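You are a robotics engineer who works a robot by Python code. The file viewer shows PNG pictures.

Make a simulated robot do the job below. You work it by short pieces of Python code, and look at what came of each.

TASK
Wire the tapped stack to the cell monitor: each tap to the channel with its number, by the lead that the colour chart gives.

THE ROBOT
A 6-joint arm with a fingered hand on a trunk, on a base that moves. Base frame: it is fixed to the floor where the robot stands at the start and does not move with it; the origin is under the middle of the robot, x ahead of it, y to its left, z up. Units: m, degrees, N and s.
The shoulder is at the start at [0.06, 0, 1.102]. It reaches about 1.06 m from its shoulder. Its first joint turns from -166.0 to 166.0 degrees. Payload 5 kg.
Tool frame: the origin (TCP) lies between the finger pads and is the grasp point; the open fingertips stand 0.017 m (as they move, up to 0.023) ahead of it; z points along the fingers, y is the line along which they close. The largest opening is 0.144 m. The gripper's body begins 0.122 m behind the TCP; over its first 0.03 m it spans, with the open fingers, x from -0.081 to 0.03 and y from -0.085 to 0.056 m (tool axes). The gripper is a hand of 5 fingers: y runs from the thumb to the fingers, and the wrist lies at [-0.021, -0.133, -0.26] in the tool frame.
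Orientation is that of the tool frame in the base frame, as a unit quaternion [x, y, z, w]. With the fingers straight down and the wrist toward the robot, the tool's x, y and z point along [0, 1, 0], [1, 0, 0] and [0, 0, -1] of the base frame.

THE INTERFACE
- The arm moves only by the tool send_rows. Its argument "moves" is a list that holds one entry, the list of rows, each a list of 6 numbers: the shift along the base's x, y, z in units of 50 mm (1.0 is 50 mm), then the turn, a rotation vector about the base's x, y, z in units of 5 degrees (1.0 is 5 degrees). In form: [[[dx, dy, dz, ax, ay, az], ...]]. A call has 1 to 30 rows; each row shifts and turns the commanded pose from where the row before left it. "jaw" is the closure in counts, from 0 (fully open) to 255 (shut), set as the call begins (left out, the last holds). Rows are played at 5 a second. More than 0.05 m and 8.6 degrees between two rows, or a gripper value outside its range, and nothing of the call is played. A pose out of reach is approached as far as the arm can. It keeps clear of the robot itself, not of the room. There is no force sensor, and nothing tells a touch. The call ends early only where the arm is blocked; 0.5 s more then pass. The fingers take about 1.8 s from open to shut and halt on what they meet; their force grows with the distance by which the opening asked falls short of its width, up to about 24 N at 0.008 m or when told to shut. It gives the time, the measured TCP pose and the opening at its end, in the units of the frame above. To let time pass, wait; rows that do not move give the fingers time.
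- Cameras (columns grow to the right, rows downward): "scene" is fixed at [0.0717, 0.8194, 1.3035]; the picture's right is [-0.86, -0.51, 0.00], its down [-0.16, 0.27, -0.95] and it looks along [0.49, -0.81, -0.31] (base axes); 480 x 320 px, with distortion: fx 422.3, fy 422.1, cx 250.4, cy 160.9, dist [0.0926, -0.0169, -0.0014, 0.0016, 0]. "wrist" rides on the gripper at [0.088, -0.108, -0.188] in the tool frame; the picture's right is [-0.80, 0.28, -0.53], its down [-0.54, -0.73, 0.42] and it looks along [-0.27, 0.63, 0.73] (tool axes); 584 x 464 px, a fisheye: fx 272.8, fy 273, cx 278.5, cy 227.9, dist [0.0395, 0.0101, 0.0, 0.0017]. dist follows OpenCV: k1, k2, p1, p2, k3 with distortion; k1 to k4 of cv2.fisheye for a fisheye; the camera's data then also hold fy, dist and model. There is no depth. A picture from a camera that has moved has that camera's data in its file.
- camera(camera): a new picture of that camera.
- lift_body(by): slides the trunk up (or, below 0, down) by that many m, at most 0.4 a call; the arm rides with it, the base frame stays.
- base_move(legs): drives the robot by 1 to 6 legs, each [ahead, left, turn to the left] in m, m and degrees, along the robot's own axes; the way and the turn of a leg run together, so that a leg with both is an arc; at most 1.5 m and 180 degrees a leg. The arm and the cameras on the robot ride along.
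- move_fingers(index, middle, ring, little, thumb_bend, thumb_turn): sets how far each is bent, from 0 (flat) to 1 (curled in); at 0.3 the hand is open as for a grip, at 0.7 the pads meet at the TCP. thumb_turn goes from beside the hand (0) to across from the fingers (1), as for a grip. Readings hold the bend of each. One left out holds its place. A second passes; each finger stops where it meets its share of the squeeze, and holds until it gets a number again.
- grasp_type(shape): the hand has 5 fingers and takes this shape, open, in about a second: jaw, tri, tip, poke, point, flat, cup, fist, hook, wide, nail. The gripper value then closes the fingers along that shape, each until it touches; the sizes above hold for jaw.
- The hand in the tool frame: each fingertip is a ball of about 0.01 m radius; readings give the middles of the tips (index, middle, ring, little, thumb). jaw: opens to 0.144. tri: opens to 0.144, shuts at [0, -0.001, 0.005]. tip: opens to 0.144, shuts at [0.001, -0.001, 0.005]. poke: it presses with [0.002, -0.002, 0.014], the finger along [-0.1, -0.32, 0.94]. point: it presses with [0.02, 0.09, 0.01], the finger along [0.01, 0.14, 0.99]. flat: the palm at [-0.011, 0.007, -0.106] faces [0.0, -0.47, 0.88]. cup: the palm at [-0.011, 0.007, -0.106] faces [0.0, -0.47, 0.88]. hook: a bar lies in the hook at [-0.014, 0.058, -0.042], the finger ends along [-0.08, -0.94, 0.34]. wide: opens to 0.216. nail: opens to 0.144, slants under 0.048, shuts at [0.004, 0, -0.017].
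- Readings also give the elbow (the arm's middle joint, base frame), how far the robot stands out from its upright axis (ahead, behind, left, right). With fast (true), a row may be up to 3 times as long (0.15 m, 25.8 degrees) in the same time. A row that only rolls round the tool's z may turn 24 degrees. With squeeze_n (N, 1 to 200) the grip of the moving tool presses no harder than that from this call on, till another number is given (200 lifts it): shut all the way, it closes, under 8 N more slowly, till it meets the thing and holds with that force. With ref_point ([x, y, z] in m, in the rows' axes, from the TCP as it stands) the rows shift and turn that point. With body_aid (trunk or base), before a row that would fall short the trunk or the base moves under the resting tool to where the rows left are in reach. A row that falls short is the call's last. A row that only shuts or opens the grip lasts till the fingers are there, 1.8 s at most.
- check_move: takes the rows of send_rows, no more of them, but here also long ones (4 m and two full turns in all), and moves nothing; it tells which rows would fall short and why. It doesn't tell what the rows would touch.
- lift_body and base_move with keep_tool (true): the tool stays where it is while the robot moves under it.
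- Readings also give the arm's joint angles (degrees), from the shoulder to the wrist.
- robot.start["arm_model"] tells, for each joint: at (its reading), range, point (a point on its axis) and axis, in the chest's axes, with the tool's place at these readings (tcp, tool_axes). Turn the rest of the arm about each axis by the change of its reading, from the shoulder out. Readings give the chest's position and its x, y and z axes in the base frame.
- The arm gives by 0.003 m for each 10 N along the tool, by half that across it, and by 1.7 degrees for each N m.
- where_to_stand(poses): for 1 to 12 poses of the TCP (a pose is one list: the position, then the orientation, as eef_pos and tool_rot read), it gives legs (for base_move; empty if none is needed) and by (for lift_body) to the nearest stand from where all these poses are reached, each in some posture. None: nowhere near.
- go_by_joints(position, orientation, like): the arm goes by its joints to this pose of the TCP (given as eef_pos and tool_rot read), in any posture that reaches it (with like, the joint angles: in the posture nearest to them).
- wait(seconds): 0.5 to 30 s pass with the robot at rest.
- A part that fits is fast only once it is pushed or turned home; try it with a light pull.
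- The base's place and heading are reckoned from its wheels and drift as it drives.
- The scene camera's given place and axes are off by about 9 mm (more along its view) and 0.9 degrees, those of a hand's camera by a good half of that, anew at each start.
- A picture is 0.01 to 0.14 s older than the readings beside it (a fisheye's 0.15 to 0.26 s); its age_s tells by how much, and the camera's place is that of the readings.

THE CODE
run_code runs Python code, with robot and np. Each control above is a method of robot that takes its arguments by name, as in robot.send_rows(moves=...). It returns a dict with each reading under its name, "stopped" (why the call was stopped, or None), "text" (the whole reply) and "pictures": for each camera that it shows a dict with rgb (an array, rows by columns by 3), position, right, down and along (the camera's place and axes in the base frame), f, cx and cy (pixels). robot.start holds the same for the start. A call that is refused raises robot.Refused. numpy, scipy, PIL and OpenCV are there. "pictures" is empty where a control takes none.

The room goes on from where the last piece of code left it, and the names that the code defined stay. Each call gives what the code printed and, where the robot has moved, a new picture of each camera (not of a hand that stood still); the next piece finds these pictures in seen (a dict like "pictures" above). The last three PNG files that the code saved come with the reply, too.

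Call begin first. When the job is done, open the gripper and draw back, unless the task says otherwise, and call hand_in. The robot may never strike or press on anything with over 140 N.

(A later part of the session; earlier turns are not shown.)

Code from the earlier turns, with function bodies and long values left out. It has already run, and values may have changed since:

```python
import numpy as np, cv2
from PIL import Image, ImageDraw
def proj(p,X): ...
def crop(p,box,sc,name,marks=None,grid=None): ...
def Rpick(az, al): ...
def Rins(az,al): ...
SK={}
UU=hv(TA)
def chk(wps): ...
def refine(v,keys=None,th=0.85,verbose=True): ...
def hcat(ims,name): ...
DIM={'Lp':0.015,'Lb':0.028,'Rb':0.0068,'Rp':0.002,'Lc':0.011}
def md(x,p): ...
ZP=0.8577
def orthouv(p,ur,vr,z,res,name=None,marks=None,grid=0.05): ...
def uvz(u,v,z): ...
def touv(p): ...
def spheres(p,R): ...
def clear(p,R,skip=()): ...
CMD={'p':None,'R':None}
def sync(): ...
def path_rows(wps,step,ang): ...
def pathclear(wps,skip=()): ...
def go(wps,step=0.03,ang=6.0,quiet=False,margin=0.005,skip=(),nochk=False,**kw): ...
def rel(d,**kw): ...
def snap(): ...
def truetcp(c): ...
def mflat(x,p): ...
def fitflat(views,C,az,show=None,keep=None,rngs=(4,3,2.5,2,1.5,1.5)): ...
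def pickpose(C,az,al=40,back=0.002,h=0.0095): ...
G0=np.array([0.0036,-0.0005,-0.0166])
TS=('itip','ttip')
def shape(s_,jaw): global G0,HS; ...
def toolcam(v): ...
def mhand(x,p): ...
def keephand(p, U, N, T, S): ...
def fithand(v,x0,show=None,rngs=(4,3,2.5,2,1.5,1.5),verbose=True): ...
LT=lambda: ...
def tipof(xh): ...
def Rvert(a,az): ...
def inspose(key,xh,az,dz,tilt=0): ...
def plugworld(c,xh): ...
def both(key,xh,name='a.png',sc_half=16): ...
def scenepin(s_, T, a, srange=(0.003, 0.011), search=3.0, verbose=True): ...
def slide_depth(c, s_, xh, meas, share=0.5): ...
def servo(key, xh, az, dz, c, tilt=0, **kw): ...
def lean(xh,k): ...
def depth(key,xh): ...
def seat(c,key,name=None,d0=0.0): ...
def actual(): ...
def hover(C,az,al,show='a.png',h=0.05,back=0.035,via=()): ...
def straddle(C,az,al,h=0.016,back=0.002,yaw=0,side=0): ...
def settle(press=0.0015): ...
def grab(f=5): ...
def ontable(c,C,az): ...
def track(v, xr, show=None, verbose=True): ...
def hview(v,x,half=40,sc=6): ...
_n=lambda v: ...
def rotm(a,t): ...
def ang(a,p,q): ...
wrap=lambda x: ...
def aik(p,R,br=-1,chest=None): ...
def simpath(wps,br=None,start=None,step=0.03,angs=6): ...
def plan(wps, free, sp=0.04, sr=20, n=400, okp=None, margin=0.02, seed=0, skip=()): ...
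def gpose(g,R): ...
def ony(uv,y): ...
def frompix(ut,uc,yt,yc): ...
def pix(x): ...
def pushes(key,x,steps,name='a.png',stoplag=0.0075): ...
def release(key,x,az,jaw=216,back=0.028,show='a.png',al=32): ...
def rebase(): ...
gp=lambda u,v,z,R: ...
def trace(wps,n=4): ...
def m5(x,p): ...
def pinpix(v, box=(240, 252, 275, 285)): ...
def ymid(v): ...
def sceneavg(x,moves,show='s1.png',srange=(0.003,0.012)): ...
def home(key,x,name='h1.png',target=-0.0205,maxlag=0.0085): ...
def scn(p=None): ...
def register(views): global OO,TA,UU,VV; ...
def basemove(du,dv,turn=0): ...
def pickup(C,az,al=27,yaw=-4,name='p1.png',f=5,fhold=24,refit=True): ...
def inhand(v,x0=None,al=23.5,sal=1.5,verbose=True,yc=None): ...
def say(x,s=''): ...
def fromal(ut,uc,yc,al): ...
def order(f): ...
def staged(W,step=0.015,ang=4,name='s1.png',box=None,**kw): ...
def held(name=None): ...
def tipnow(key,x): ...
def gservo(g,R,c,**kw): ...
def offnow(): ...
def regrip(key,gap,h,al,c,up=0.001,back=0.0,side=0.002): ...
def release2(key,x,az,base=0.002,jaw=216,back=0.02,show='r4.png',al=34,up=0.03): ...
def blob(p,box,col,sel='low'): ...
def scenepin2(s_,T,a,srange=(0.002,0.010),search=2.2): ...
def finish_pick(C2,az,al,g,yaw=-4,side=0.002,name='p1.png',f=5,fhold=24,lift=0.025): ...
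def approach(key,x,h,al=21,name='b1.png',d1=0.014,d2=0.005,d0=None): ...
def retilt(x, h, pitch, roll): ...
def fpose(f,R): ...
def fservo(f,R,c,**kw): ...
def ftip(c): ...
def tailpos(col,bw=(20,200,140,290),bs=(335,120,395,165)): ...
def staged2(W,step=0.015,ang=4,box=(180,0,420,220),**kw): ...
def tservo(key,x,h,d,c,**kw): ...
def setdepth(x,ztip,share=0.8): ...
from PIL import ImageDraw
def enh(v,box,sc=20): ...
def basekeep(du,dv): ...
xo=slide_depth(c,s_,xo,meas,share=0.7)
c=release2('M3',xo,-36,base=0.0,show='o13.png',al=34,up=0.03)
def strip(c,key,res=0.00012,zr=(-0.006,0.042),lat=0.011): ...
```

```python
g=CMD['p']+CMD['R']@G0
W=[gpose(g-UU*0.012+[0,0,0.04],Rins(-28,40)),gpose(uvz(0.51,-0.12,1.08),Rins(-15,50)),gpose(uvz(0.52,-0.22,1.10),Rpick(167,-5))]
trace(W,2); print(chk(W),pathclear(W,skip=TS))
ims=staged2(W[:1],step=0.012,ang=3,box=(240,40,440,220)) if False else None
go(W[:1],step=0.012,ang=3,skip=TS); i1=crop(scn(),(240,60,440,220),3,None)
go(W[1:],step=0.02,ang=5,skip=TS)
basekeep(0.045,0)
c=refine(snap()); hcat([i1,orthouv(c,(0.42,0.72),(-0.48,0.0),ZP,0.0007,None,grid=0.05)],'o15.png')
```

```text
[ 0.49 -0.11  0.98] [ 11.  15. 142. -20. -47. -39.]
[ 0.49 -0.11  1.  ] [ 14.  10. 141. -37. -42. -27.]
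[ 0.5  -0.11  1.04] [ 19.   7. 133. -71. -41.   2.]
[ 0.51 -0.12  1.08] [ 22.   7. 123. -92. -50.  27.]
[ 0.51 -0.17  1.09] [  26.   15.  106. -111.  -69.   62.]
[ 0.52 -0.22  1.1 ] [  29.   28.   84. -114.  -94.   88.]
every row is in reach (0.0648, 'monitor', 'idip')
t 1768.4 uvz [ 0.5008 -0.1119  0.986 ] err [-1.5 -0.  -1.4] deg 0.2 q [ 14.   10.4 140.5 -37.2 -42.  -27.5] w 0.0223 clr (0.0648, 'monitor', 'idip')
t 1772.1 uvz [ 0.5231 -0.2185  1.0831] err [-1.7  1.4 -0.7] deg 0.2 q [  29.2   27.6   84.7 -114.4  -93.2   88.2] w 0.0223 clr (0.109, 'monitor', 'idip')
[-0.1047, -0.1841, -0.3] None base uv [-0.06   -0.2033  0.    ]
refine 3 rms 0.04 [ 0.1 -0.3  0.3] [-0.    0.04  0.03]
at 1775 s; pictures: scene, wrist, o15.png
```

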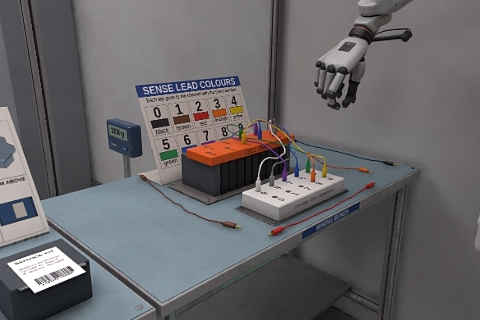

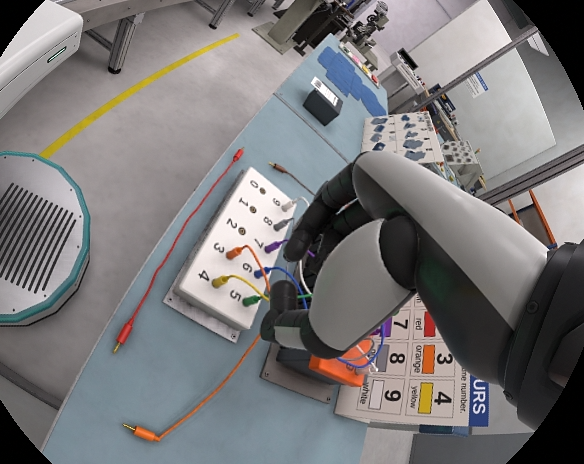

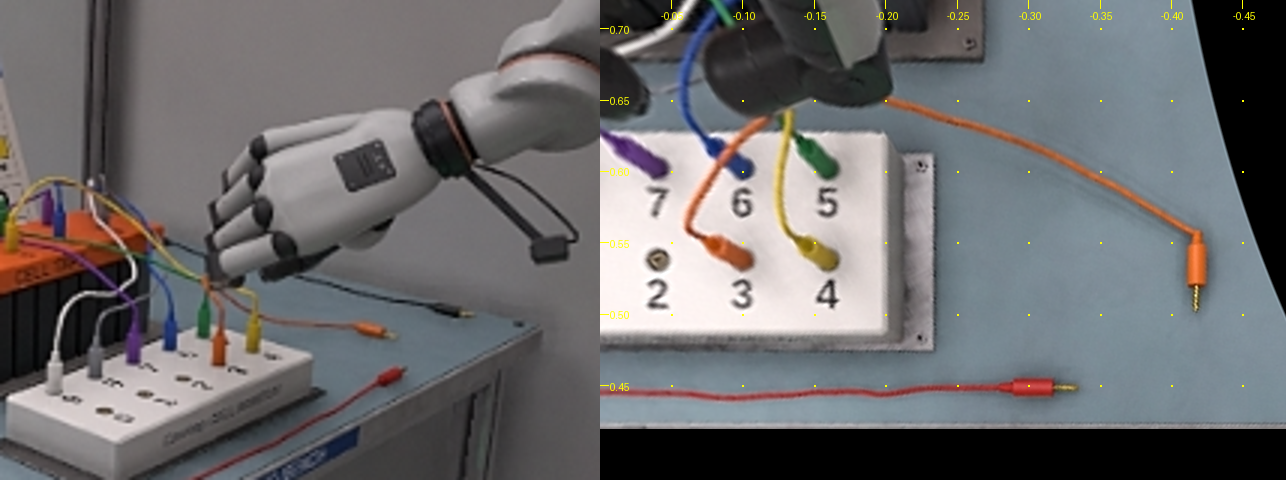

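```python
C=uvz(0.535,-0.418,ZP)
for az in (163,167,173):
  for al in (24,27):
    p,R=pickpose(C,az,al); q=aik(p,R); p2,R2=pickpose(C,az,al,h=0.05,back=0.035)
    print(az,al,None if q is None else np.round(q),[e for e in clear(p,R,TS)[:3]], aik(p2,R2) is not None)
```

```text
163 24 [  43.   80.   32. -108. -131.  118.] [(0.0058, 'table', 'idip'), (0.0067, 'wall', 'wrist'), (0.1142, 'mflange', 'ipip')] False
163 27 [  42.   87.   19.  -98. -144.  132.] [(0.0043, 'table', 'rpip'), (0.0059, 'wall', 'wrist'), (0.1141, 'mflange', 'ipip')] False
167 24 [  42.   82.   28. -106. -136.  119.] [(0.0058, 'table', 'idip'), (0.015, 'wall', 'wrist'), (0.1113, 'plate', 'lpip')] False
167 27 None [(0.0043, 'table', 'rpip'), (0.015, 'wall', 'wrist'), (0.1105, 'plate', 'lpip')] False
173 24 [  40.   86.   22. -102. -144.  123.] [(0.0058, 'table', 'idip'), (0.0287, 'wall', 'wrist'), (0.1068, 'plate', 'lpip')] False
173 27 None [(0.0043, 'table', 'rpip'), (0.0299, 'wall', 'wrist'), (0.1053, 'plate', 'lmcp')] False
at 1775 s; pictures: none, as the robot has not moved
```

```python
basekeep(0.055,0)
c=refine(snap())
C,az=fitflat([c],C,167,'o16.png')[:2]
for al in (25,):
    p,R=pickpose(C,az+7,al); q=aik(p,R); p2,R2=pickpose(C,az+7,al,h=0.05,back=0.035)
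    print(az,al,None if q is None else np.round(q),[e for e in clear(p,R,TS)[:3]], aik(p2,R2),clear(p2,R2)[:2])
```

```text
[-0.0573, -0.1936, -0.4] None base uv [-0.0116 -0.2017  0.    ]
refine 3 rms 0.06 [ 0.1 -0.4  0.4] [-0.02  0.03  0.05]
flat fit uv [ 0.5335 -0.4169  0.8577] az 165.9 med res 0.12
165.85812128548977 25 [  42.   69.   53. -121. -121.  101.] [(0.0058, 'table', 'tip_j'), (0.0299, 'wall', 'wrist'), (0.1064, 'plate', 'lpip')] [  40.7097   71.9576   41.8238 -111.3243 -134.0175  112.8595] [(0.0334, 'wall', 'wrist'), (0.0392, 'table', 'itip')]
at 1778 s; pictures: scene, wrist, o16.png
```

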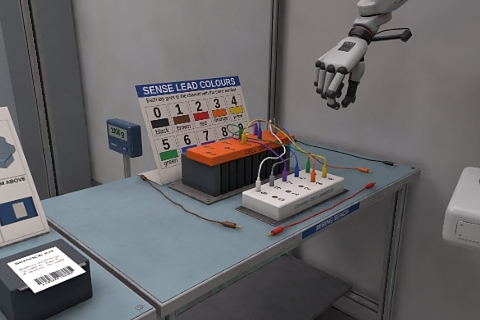

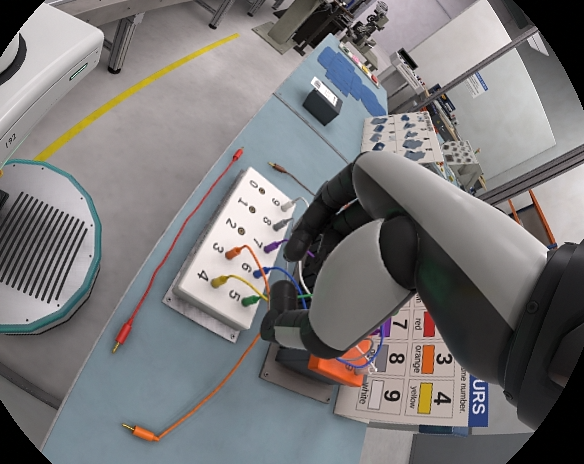

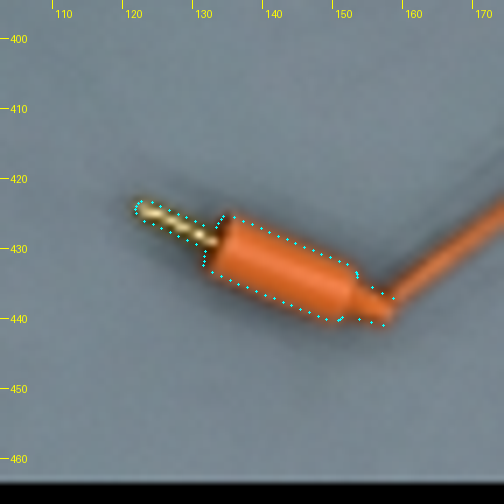

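```python
p,R=pickpose(C,az+7,25,h=0.05,back=0.03)
go([gpose(uvz(0.55,-0.38,1.02),Rpick(172,15)),(p,R)],step=0.02,ang=4,skip=TS)
c=refine(snap()); C,az=fitflat([c],C,az,'o17.png')[:2]
```

```text
t 1781.4 uvz [ 0.5597 -0.4139  0.885 ] err [ 0.1 -0.4 -0.1] deg 0.3 q [  40.9   70.5   44.6 -112.9 -132.1  111.1] w 0.0223 clr (0.0328, 'wall', 'wrist')
no sockets
flat fit uv [ 0.533  -0.4198  0.8577] az 165.6 med res 0.14
at 1782 s; pictures: scene, wrist, o17.png
```

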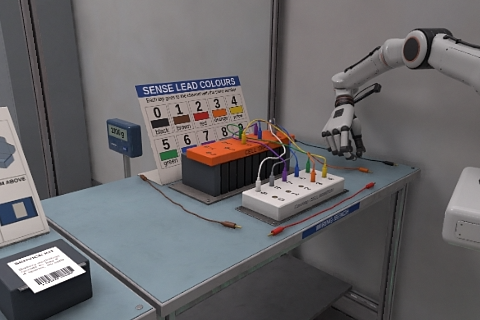

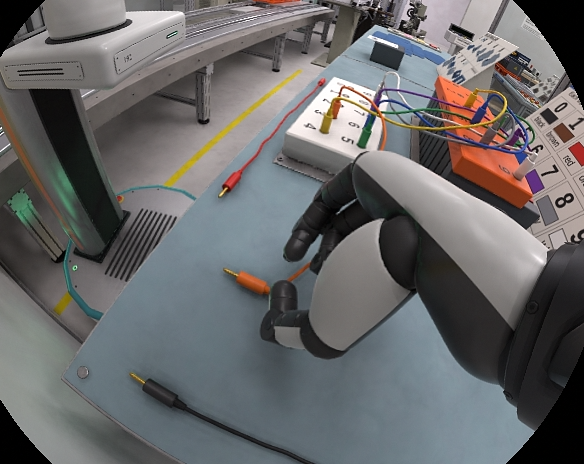

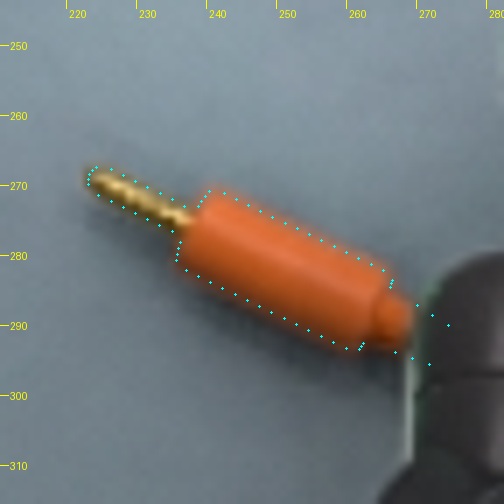

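```python
xo=pickup(C,az,25,yaw=6,name='o18.png')
```

```text
straddle: G-plug along,side,height mm [-1.9  2.7 18.5]
flat fit uv [ 0.5324 -0.4186  0.8577] az 165.9 med res 0.24
G height 18.5 -> 8.6
closed 0.0076 [0.005, 0.0119, -0.016] [0.0046, -0.0168, -0.0195]
t 1791.3 uvz [ 0.532  -0.4166  0.867 ] err [-0.5 -1.   0.2] deg 0.3 q [  42.4   66.2   55.1 -120.  -121.8  102.6] w 0.0035 clr (0.0155, 'table', 'idip')
plug C [  5.5  -3.5 -10.8] alpha 19.8 yaw 8.6 tip [34.3  1.2 -0.4] r -13.5 px [[249.7, 256.2], [281.8, 273.9]] res 0.24 w 0.0035
at 1792 s; pictures: scene, wrist, o18.png
```

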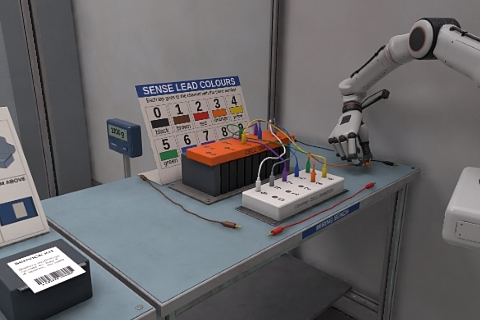

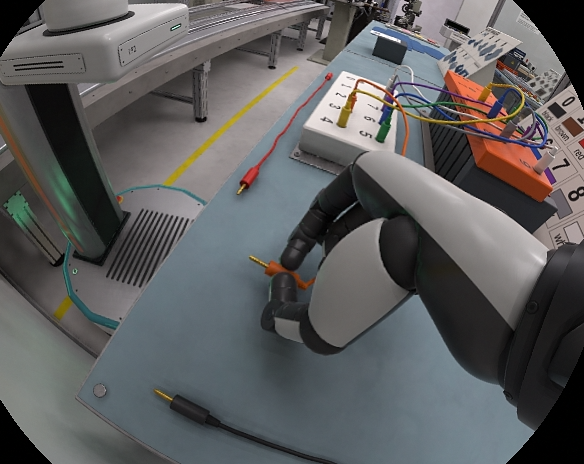

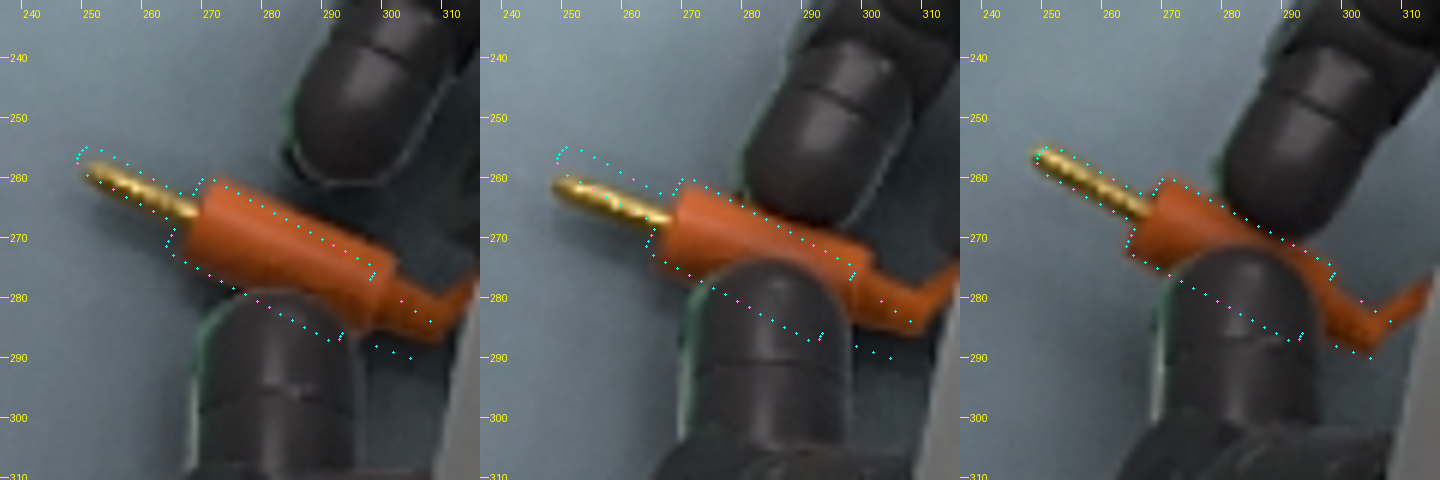

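```python
WO=[gpose(uvz(0.55,-0.385,0.96),Rpick(170,10)),gpose(uvz(0.60,-0.345,1.035),Rins(-20,55)),gpose(uvz(0.645,-0.335,1.06),Rins(-40,22)),gpose(uvz(0.655,-0.31,1.068),Rins(-88,20)),
    gpose(uvz(0.66,-0.16,1.08),Rins(-90,21)),gpose(uvz(0.70,-0.04,1.075),Rins(-92,21)),gpose(uvz(0.765,-0.008,1.055),Rins(-92,21))]
trace(WO,2); print(chk(WO[:4]),pathclear(WO,skip=TS))
ims=staged2(WO[:4]); hcat(ims,'o19.png')
```

```text
[ 0.54 -0.4   0.92] [  43.   56.   66. -121. -113.   94.]
[ 0.55 -0.38  0.96] [  43.   48.   74. -121. -106.   86.]
[ 0.57 -0.37  1.  ] [  45.   32.   94. -117.  -83.   60.]
[ 0.6  -0.34  1.03] [  47.   20.  111. -100.  -68.   31.]
[ 0.62 -0.34  1.05] [ 45.  14. 124. -76. -55.  -0.]
[ 0.64 -0.33  1.06] [ 39.  15. 133. -36. -58. -35.]
[ 0.65 -0.32  1.06] [ 21.  12. 137.  19. -49. -67.]
[ 0.66 -0.31  1.07] [  5.  19. 126.  74. -61. -91.]
[ 0.66 -0.23  1.07] [ -5.  21. 122.  88. -66. -96.]
[ 0.66 -0.16  1.08] [-13.  24. 116. 101. -71. -99.]
[ 0.68 -0.1   1.08] [ -18.   30.  105.  109.  -76. -102.]
[ 0.7  -0.04  1.08] [ -22.   37.   94.  116.  -81. -106.]
[ 0.73 -0.02  1.06] [ -22.   43.   85.  117.  -80. -109.]
[ 0.76 -0.01  1.06] [ -21.   49.   76.  118.  -80. -112.]
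every row is in reach (0.0323, 'wall', 'wrist')
w 0.0036 w 0.0039 w 0.0039 w 0.0038
at 1802 s; pictures: scene, wrist, o19.png
```

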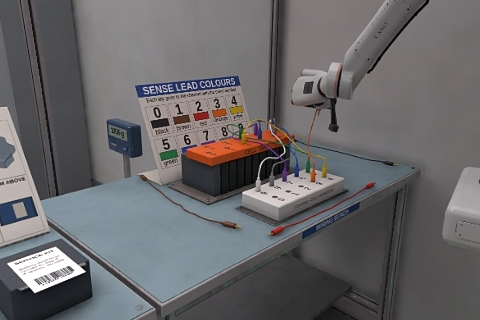

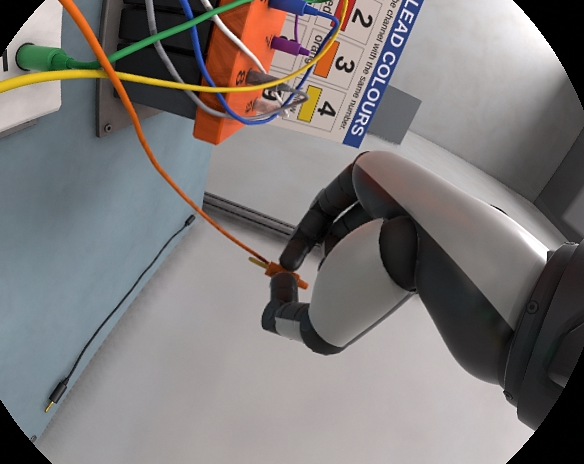

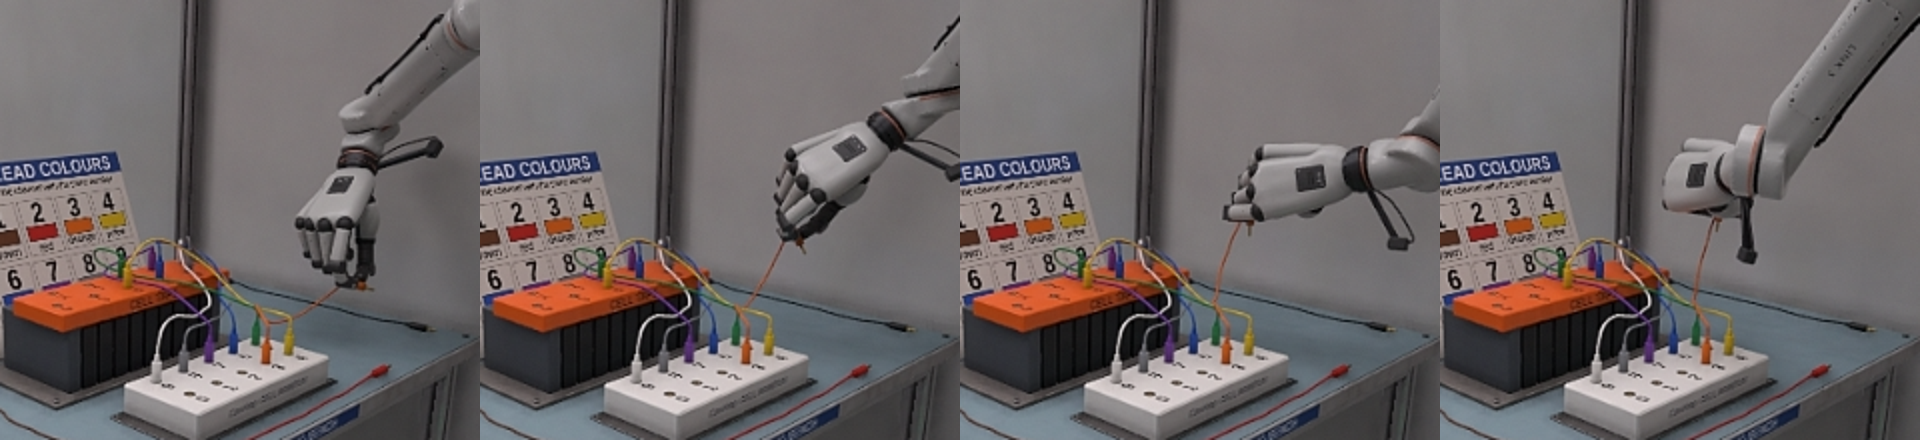

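```python
ims=staged2(WO[4:]); v=snap(); xo=inhand(v,xo,al=20); hcat(ims+[hview(v,xo)],'o20.png')
for h in (-80,-92):
    p,R=inspose('T3',xo,h,-0.0172); print(h,clear(p,R)[:3],aik(p,R))
```

```text
w 0.0036 w 0.0036 w 0.0045 plug C [  5.   -2.1 -10.9] alpha 20.0 yaw 8.8 tip [33.7  2.7 -0.4] r -13.3 px [[250.9, 255.2], [282.8, 272.8]] res 0.26 w 0.0042
-80 [(0.0027, 'cover', 'itip'), (0.0181, 'stack', 'idip'), (0.0684, 'chart1', 'ipip')] [ -18.542    47.9586   85.5615  101.6103  -62.0669 -118.8473]
-92 [(0.0027, 'cover', 'itip'), (0.0181, 'stack', 'idip'), (0.0594, 'chart1', 'ipip')] [ -19.76     55.262    71.7214  118.2359  -74.5144 -122.1924]
at 1810 s; pictures: scene, wrist, o20.png
```

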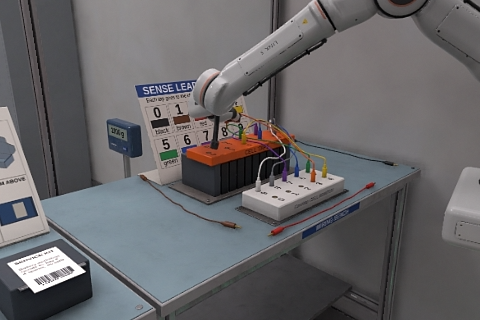

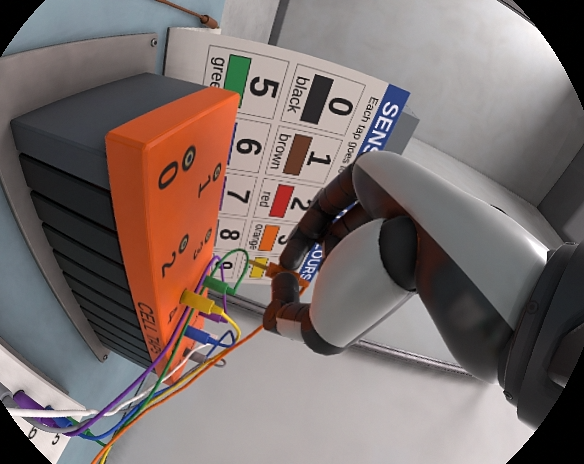

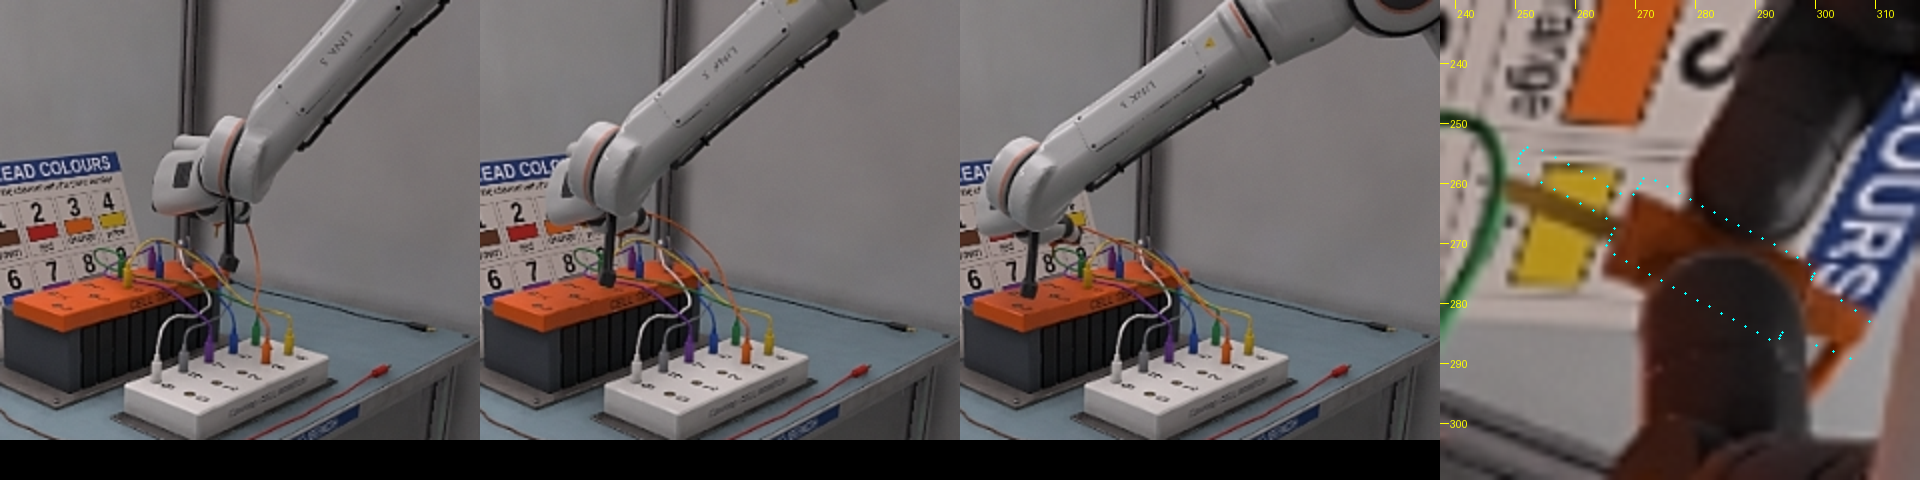

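```python
xa=np.array([0.0048,-0.003,-0.0105,np.radians(20),np.radians(3)])
xo=inhand(v,xa,al=20); hcat([hview(v,xo),crop(v,(190,215,310,345),5,None)],'o21.png')
for h in (-92,):
    p,R=inspose('T3',xo,h,-0.0172); print(h,clear(p,R)[:3],aik(p,R))
```

```text
plug C [ 3.9 -2.1 -8.4] alpha 19.8 yaw 0.9 tip [33.  -1.6  2. ] r -10.8 px [[248.6, 260.5], [282.3, 274.2]] res 0.20 w 0.0042
-92 [(0.0058, 'cover', 'itip'), (0.0238, 'stack', 'itip'), (0.0649, 'chart1', 'ipip')] [ -20.6682   56.7636   71.8009  115.6382  -79.4457 -110.1904]
at 1810 s; pictures: o21.png
```

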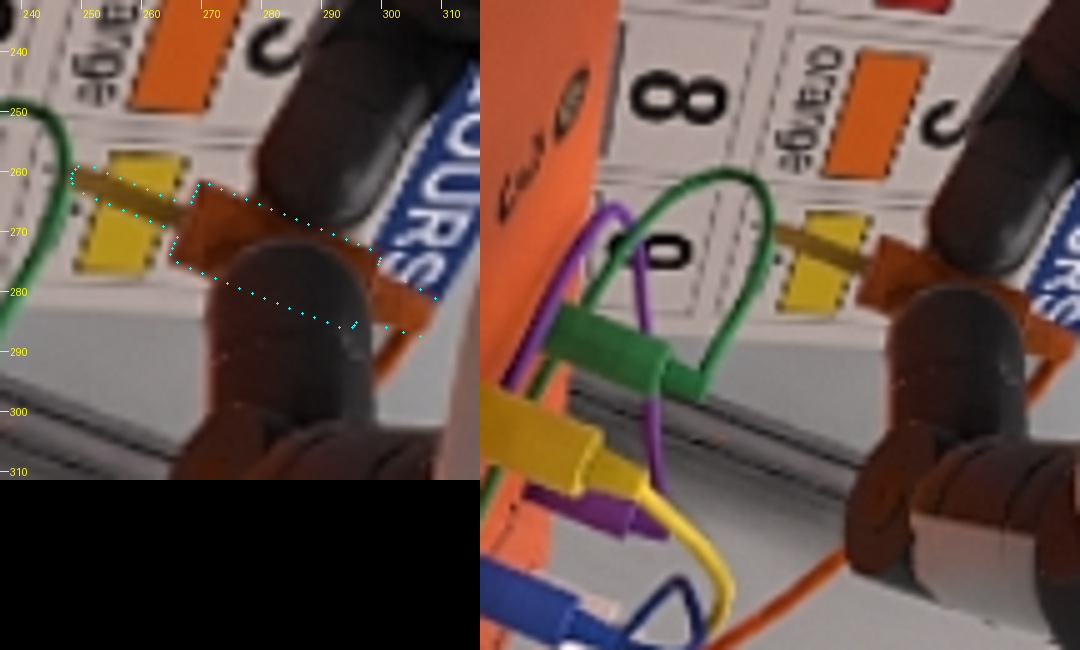

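```python
h=-92
xo,c,s_,meas=approach('T3',xo,h,al=20,name='o22.png',d0=0.03)
```

```text
t 1814.3 uvz [ 0.7807 -0.027   1.0153] err [-1.  -0.   2.1] deg 0.2 q [ -20.6   54.    73.   116.1  -78.7 -112.1] w 0.0039 clr (0.0302, 'cover', 'tip_j')
plug C [ 4.1 -2.1 -8.3] alpha 19.8 yaw 0.7 tip [33.2 -1.7  2.2] r -10.7 px [[248.3, 260.6], [282.1, 274.2]] res 0.17 w 0.0039
no sockets
tip-socket uvz mm [ 0.54 -1.26  6.24] tilt uv deg [-0.5  0.4] w 0.0039
camera uvz [0.624 0.156 1.001]
scene pin offset px -0.70 (contrast 16.1)
at 1815 s; pictures: scene, wrist, o22.png
```

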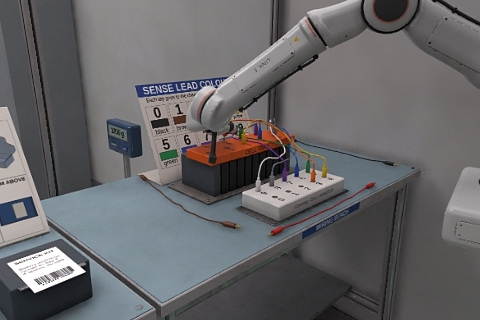

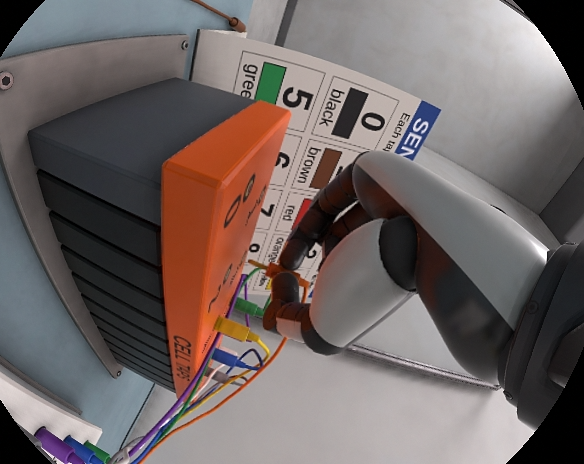

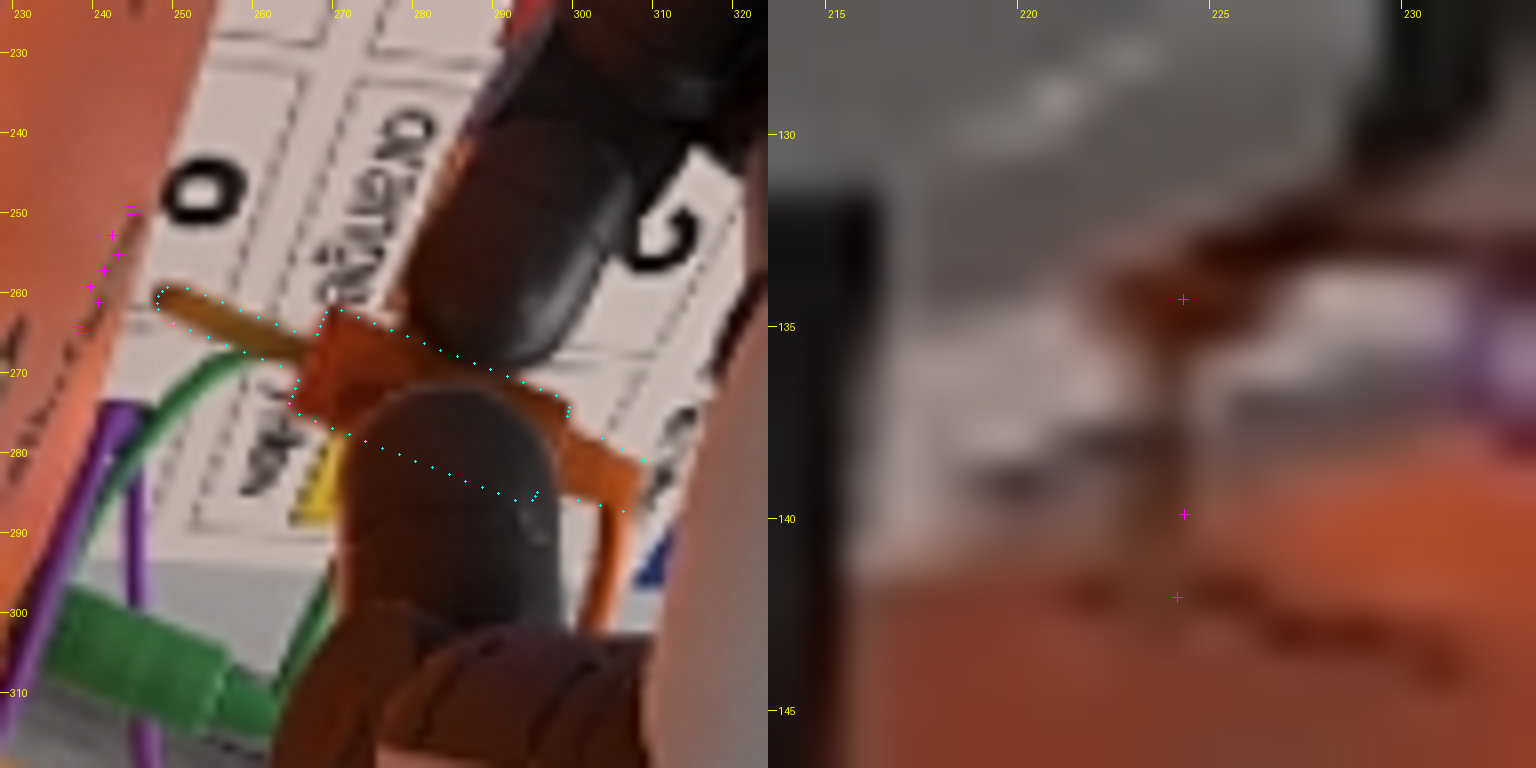

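```python
xo=setdepth(xo,0.001)
rel(UU*0.0004+[0,0,-0.003],step=0.002,skip=TS,margin=-0.004,quiet=True); tipnow('T3',xo)
z=pushes('T3',xo,[0.003,0.003,0.003],'o23.png',stoplag=0.006)
```

```text
plug C [ 4.3 -2.6 -9.3] alpha 19.4 yaw 0.4 tip [33.5 -2.4  1. ] r -11.9 px [[248.3, 260.6], [282.2, 274.3]] 
cam [-1.1 -0.3  1.6] read [-0.2  0.3  1.4]
cmd [ 0.   0.6 -2.3] read [-0.9 -0.2 -2.3] cam [ 0.3 -0.9 -0.8] 0.0027
cmd [ 0.   0.6 -5.3] read [-2.2  0.2 -4.2] cam [-1.5 -1.2 -4.1] 0.0038
cmd [ 0.   0.6 -8.3] read [-1.  -0.3 -6.8] cam [-1.1  0.1 -6.6] 0.0038
at 1821 s; pictures: scene, wrist, o23.png
```

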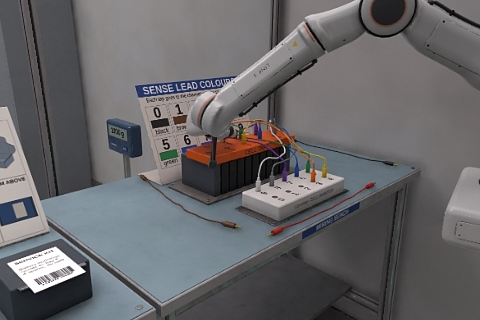

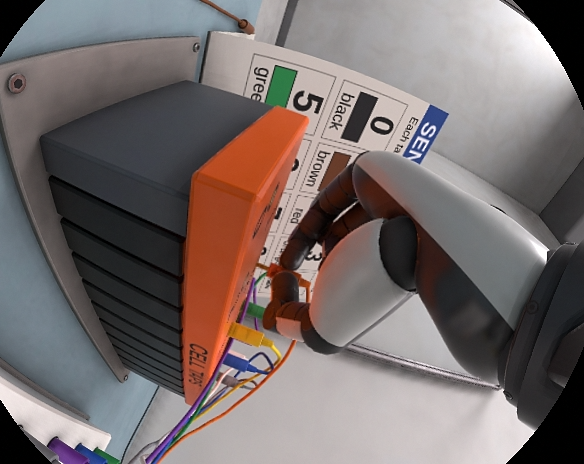

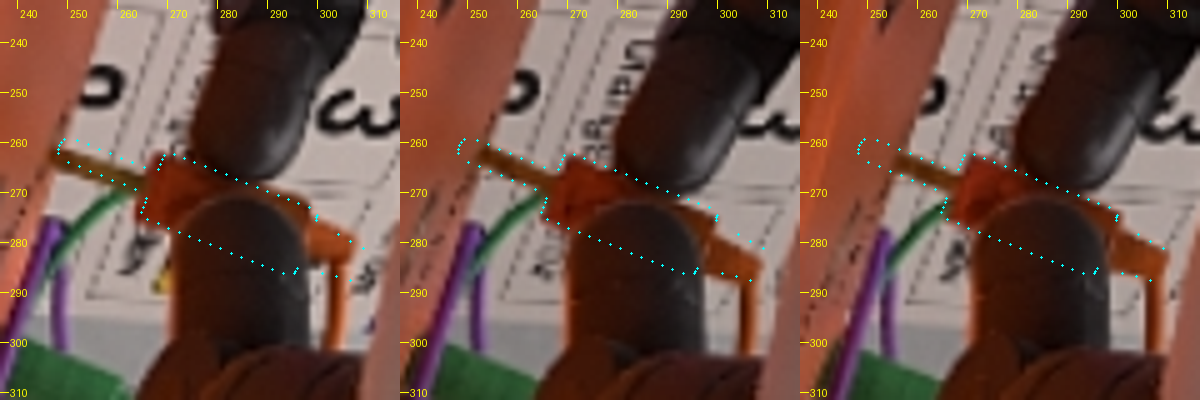

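```python
z=pushes('T3',xo,[0.004,0.004,0.003,0.003,0.002],'o24.png',stoplag=0.007)
```

```text
cmd [  0.    0.6 -12.3] read [ -1.7   0.9 -11.4] cam [ -0.6   1.2 -10.7] 0.0022
cmd [  0.    0.6 -16.3] read [ -1.6   0.8 -11.7] cam [ -1.    1.  -11.5] 0.0029
cmd [  0.    0.6 -19.3] read [ -1.5   1.5 -17.1] cam [  0.4  -0.5 -17.9] 0.002
cmd [  0.    0.6 -22.3] read [ -1.5   0.2 -18.8] cam [  0.2  -0.  -16.3] 0.0021
cmd [  0.    0.6 -24.3] read [  0.7  -0.2 -19.4] cam [  1.1   0.3 -17.5] 0.0021
at 1829 s; pictures: scene, wrist, o24.png
```

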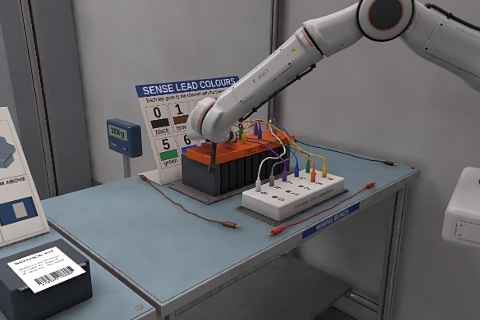

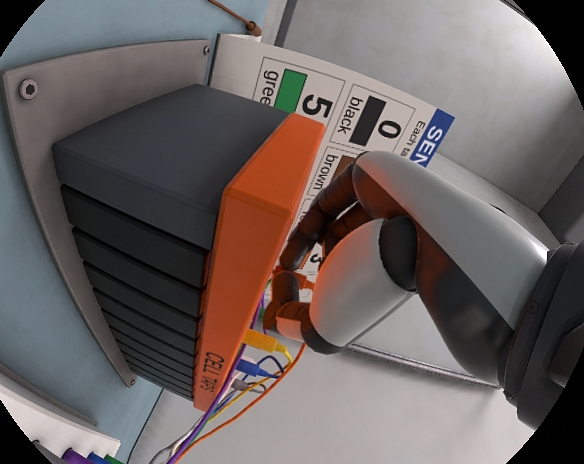

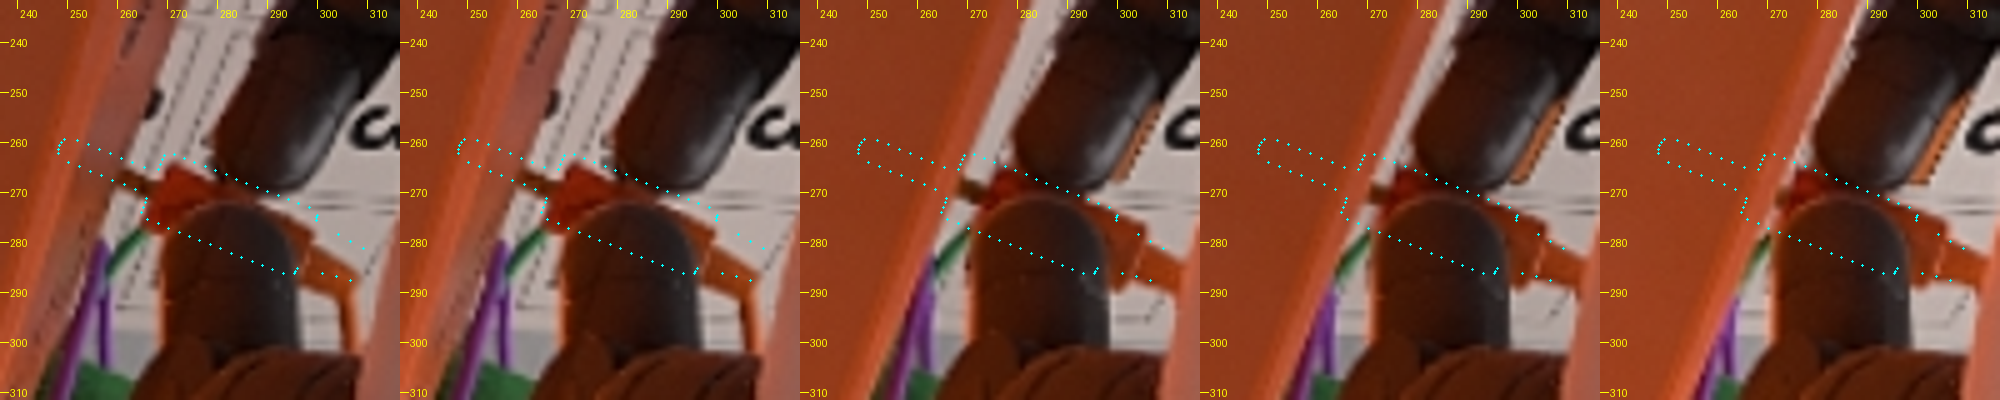

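```python
ims=[]
xr=xo.copy()
for (pi,ro) in [(2,0),(-2,0)]:
    xr=retilt(xr,-92,pi,ro); c,z,zc=depth('T3',xr); ims.append(hview(c,xr,half=36,sc=7))
hcat(ims,'o25.png')
```

```text
plug C [ 4.3 -2.6 -9.3] alpha 21.4 yaw 0.4 tip [33.1 -2.4  2. ] r -10.8 px [[248.1, 261.2], [282.2, 274.3]] 
cmd [  0.    0.6 -24.3] read [ -1.    0.3 -19.4] cam [  0.8  -0.5 -20.9] 0.0026
plug C [ 4.3 -2.6 -9.3] alpha 19.4 yaw 0.4 tip [33.5 -2.4  1. ] r -11.9 px [[248.3, 260.6], [282.2, 274.3]] 
cmd [  0.    0.6 -24.3] read [ -1.    0.6 -19.5] cam [  0.2  -0.4 -19. ] 0.0026
at 1832 s; pictures: scene, wrist, o25.png
```

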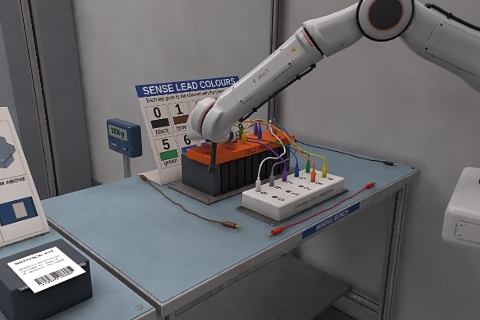

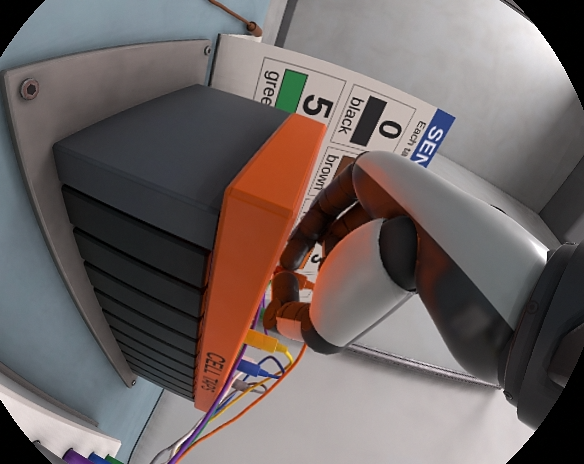

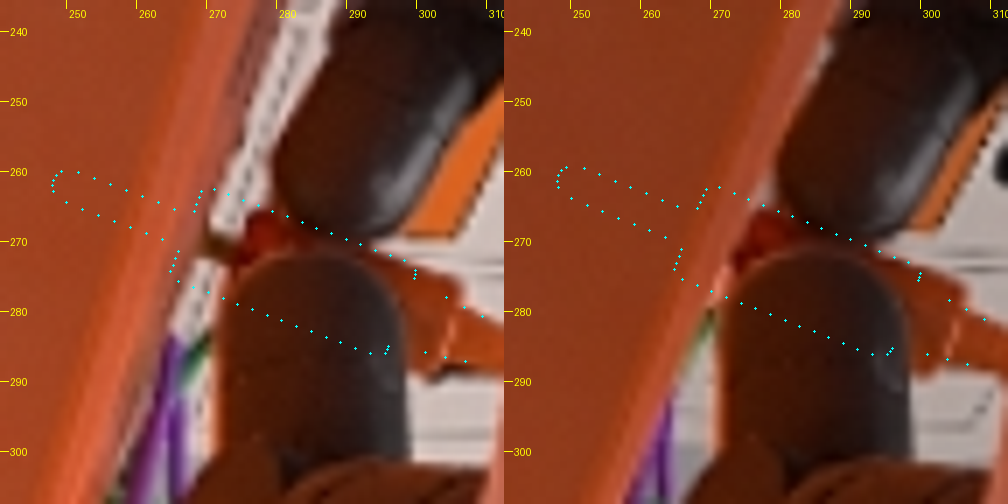

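```python
c=release2('T3',xr,-92,base=0.0015,show='o26.png',al=30,up=0.012)
strip(c,'T3').save('o27.png')
```

```text
cmd [  0.    0.6 -24.3] read [ -1.    0.6 -19.5] cam [  0.2  -0.4 -19. ] 0.0026
t 1838.2 uvz [ 0.7776 -0.002   1.0144] err [ 0.5 -0.4  0.4] deg 0.3 q [ -20.9   51.2   72.4  121.8  -73.5 -113.6] w 0.0218 clr (0.028, 'cover', 'idip')
refine 3 rms 0.05 [-0.5 -2.2 -0.8] [-0.15  0.11 -0.3 ]
T3 gap mm -0.4 res 0.18
at 1839 s; pictures: scene, wrist, o26.png, o27.png
```

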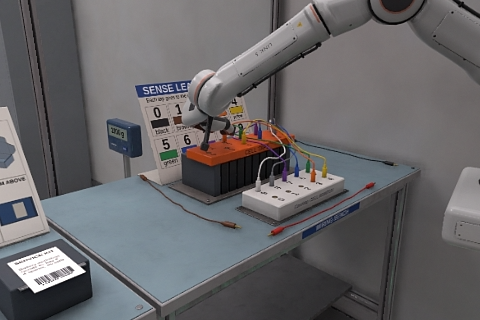

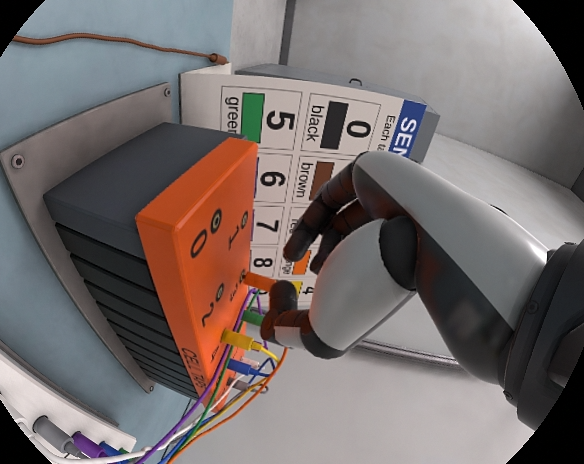

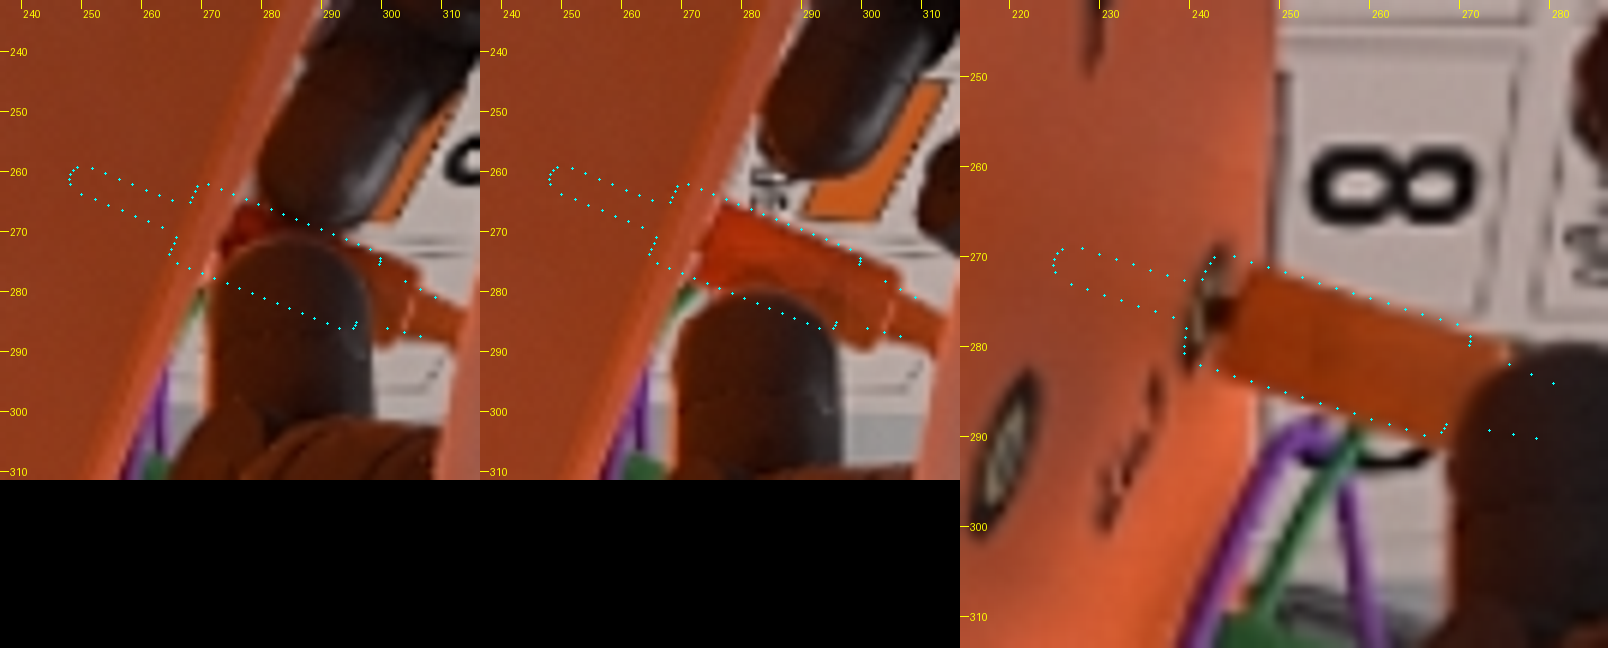

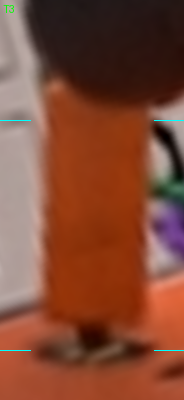

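```python
xr,o0,o1,ims=regrip('T3',0.0042,-92,22,c,up=0.003,back=-0.001)
hcat(ims,'o28.png')
z=pushes('T3',xr,[0.003,0.003,0.002,0.002],'o29.png',stoplag=0.008)
```

```text
no sockets
plug C [  7.5  -3.1 -16.9] alpha 22.0 yaw 0.0 tip [36.2 -3.1 -5.3] r -18.8 px [[248.7, 257.1], [283.9, 270.2]] 
closed 0.0079 [0.0046, 0.0123, -0.0158] [0.0027, -0.0183, -0.0184]
offset free [-0.6  0.   1.4] gripped [-0.4  0.   1.3] 0.0059
cmd [  0.2   0.7 -17.4] read [  0.2   0.5 -13.5] cam [ -0.3  -0.6 -14. ] 0.0059
cmd [  0.2   0.7 -20.4] read [ -0.1   0.6 -15.1] cam [  0.8   1.  -14.7] 0.0059
cmd [  0.2   0.7 -22.4] read [  0.1   0.6 -15.5] cam [  1.    1.1 -15. ] 0.0059
cmd [  0.2   0.7 -24.4] read [ -0.1   1.  -18.3] cam [ -0.   -0.5 -18.5] 0.006
at 1851 s; pictures: scene, wrist, o28.png, o29.png
```

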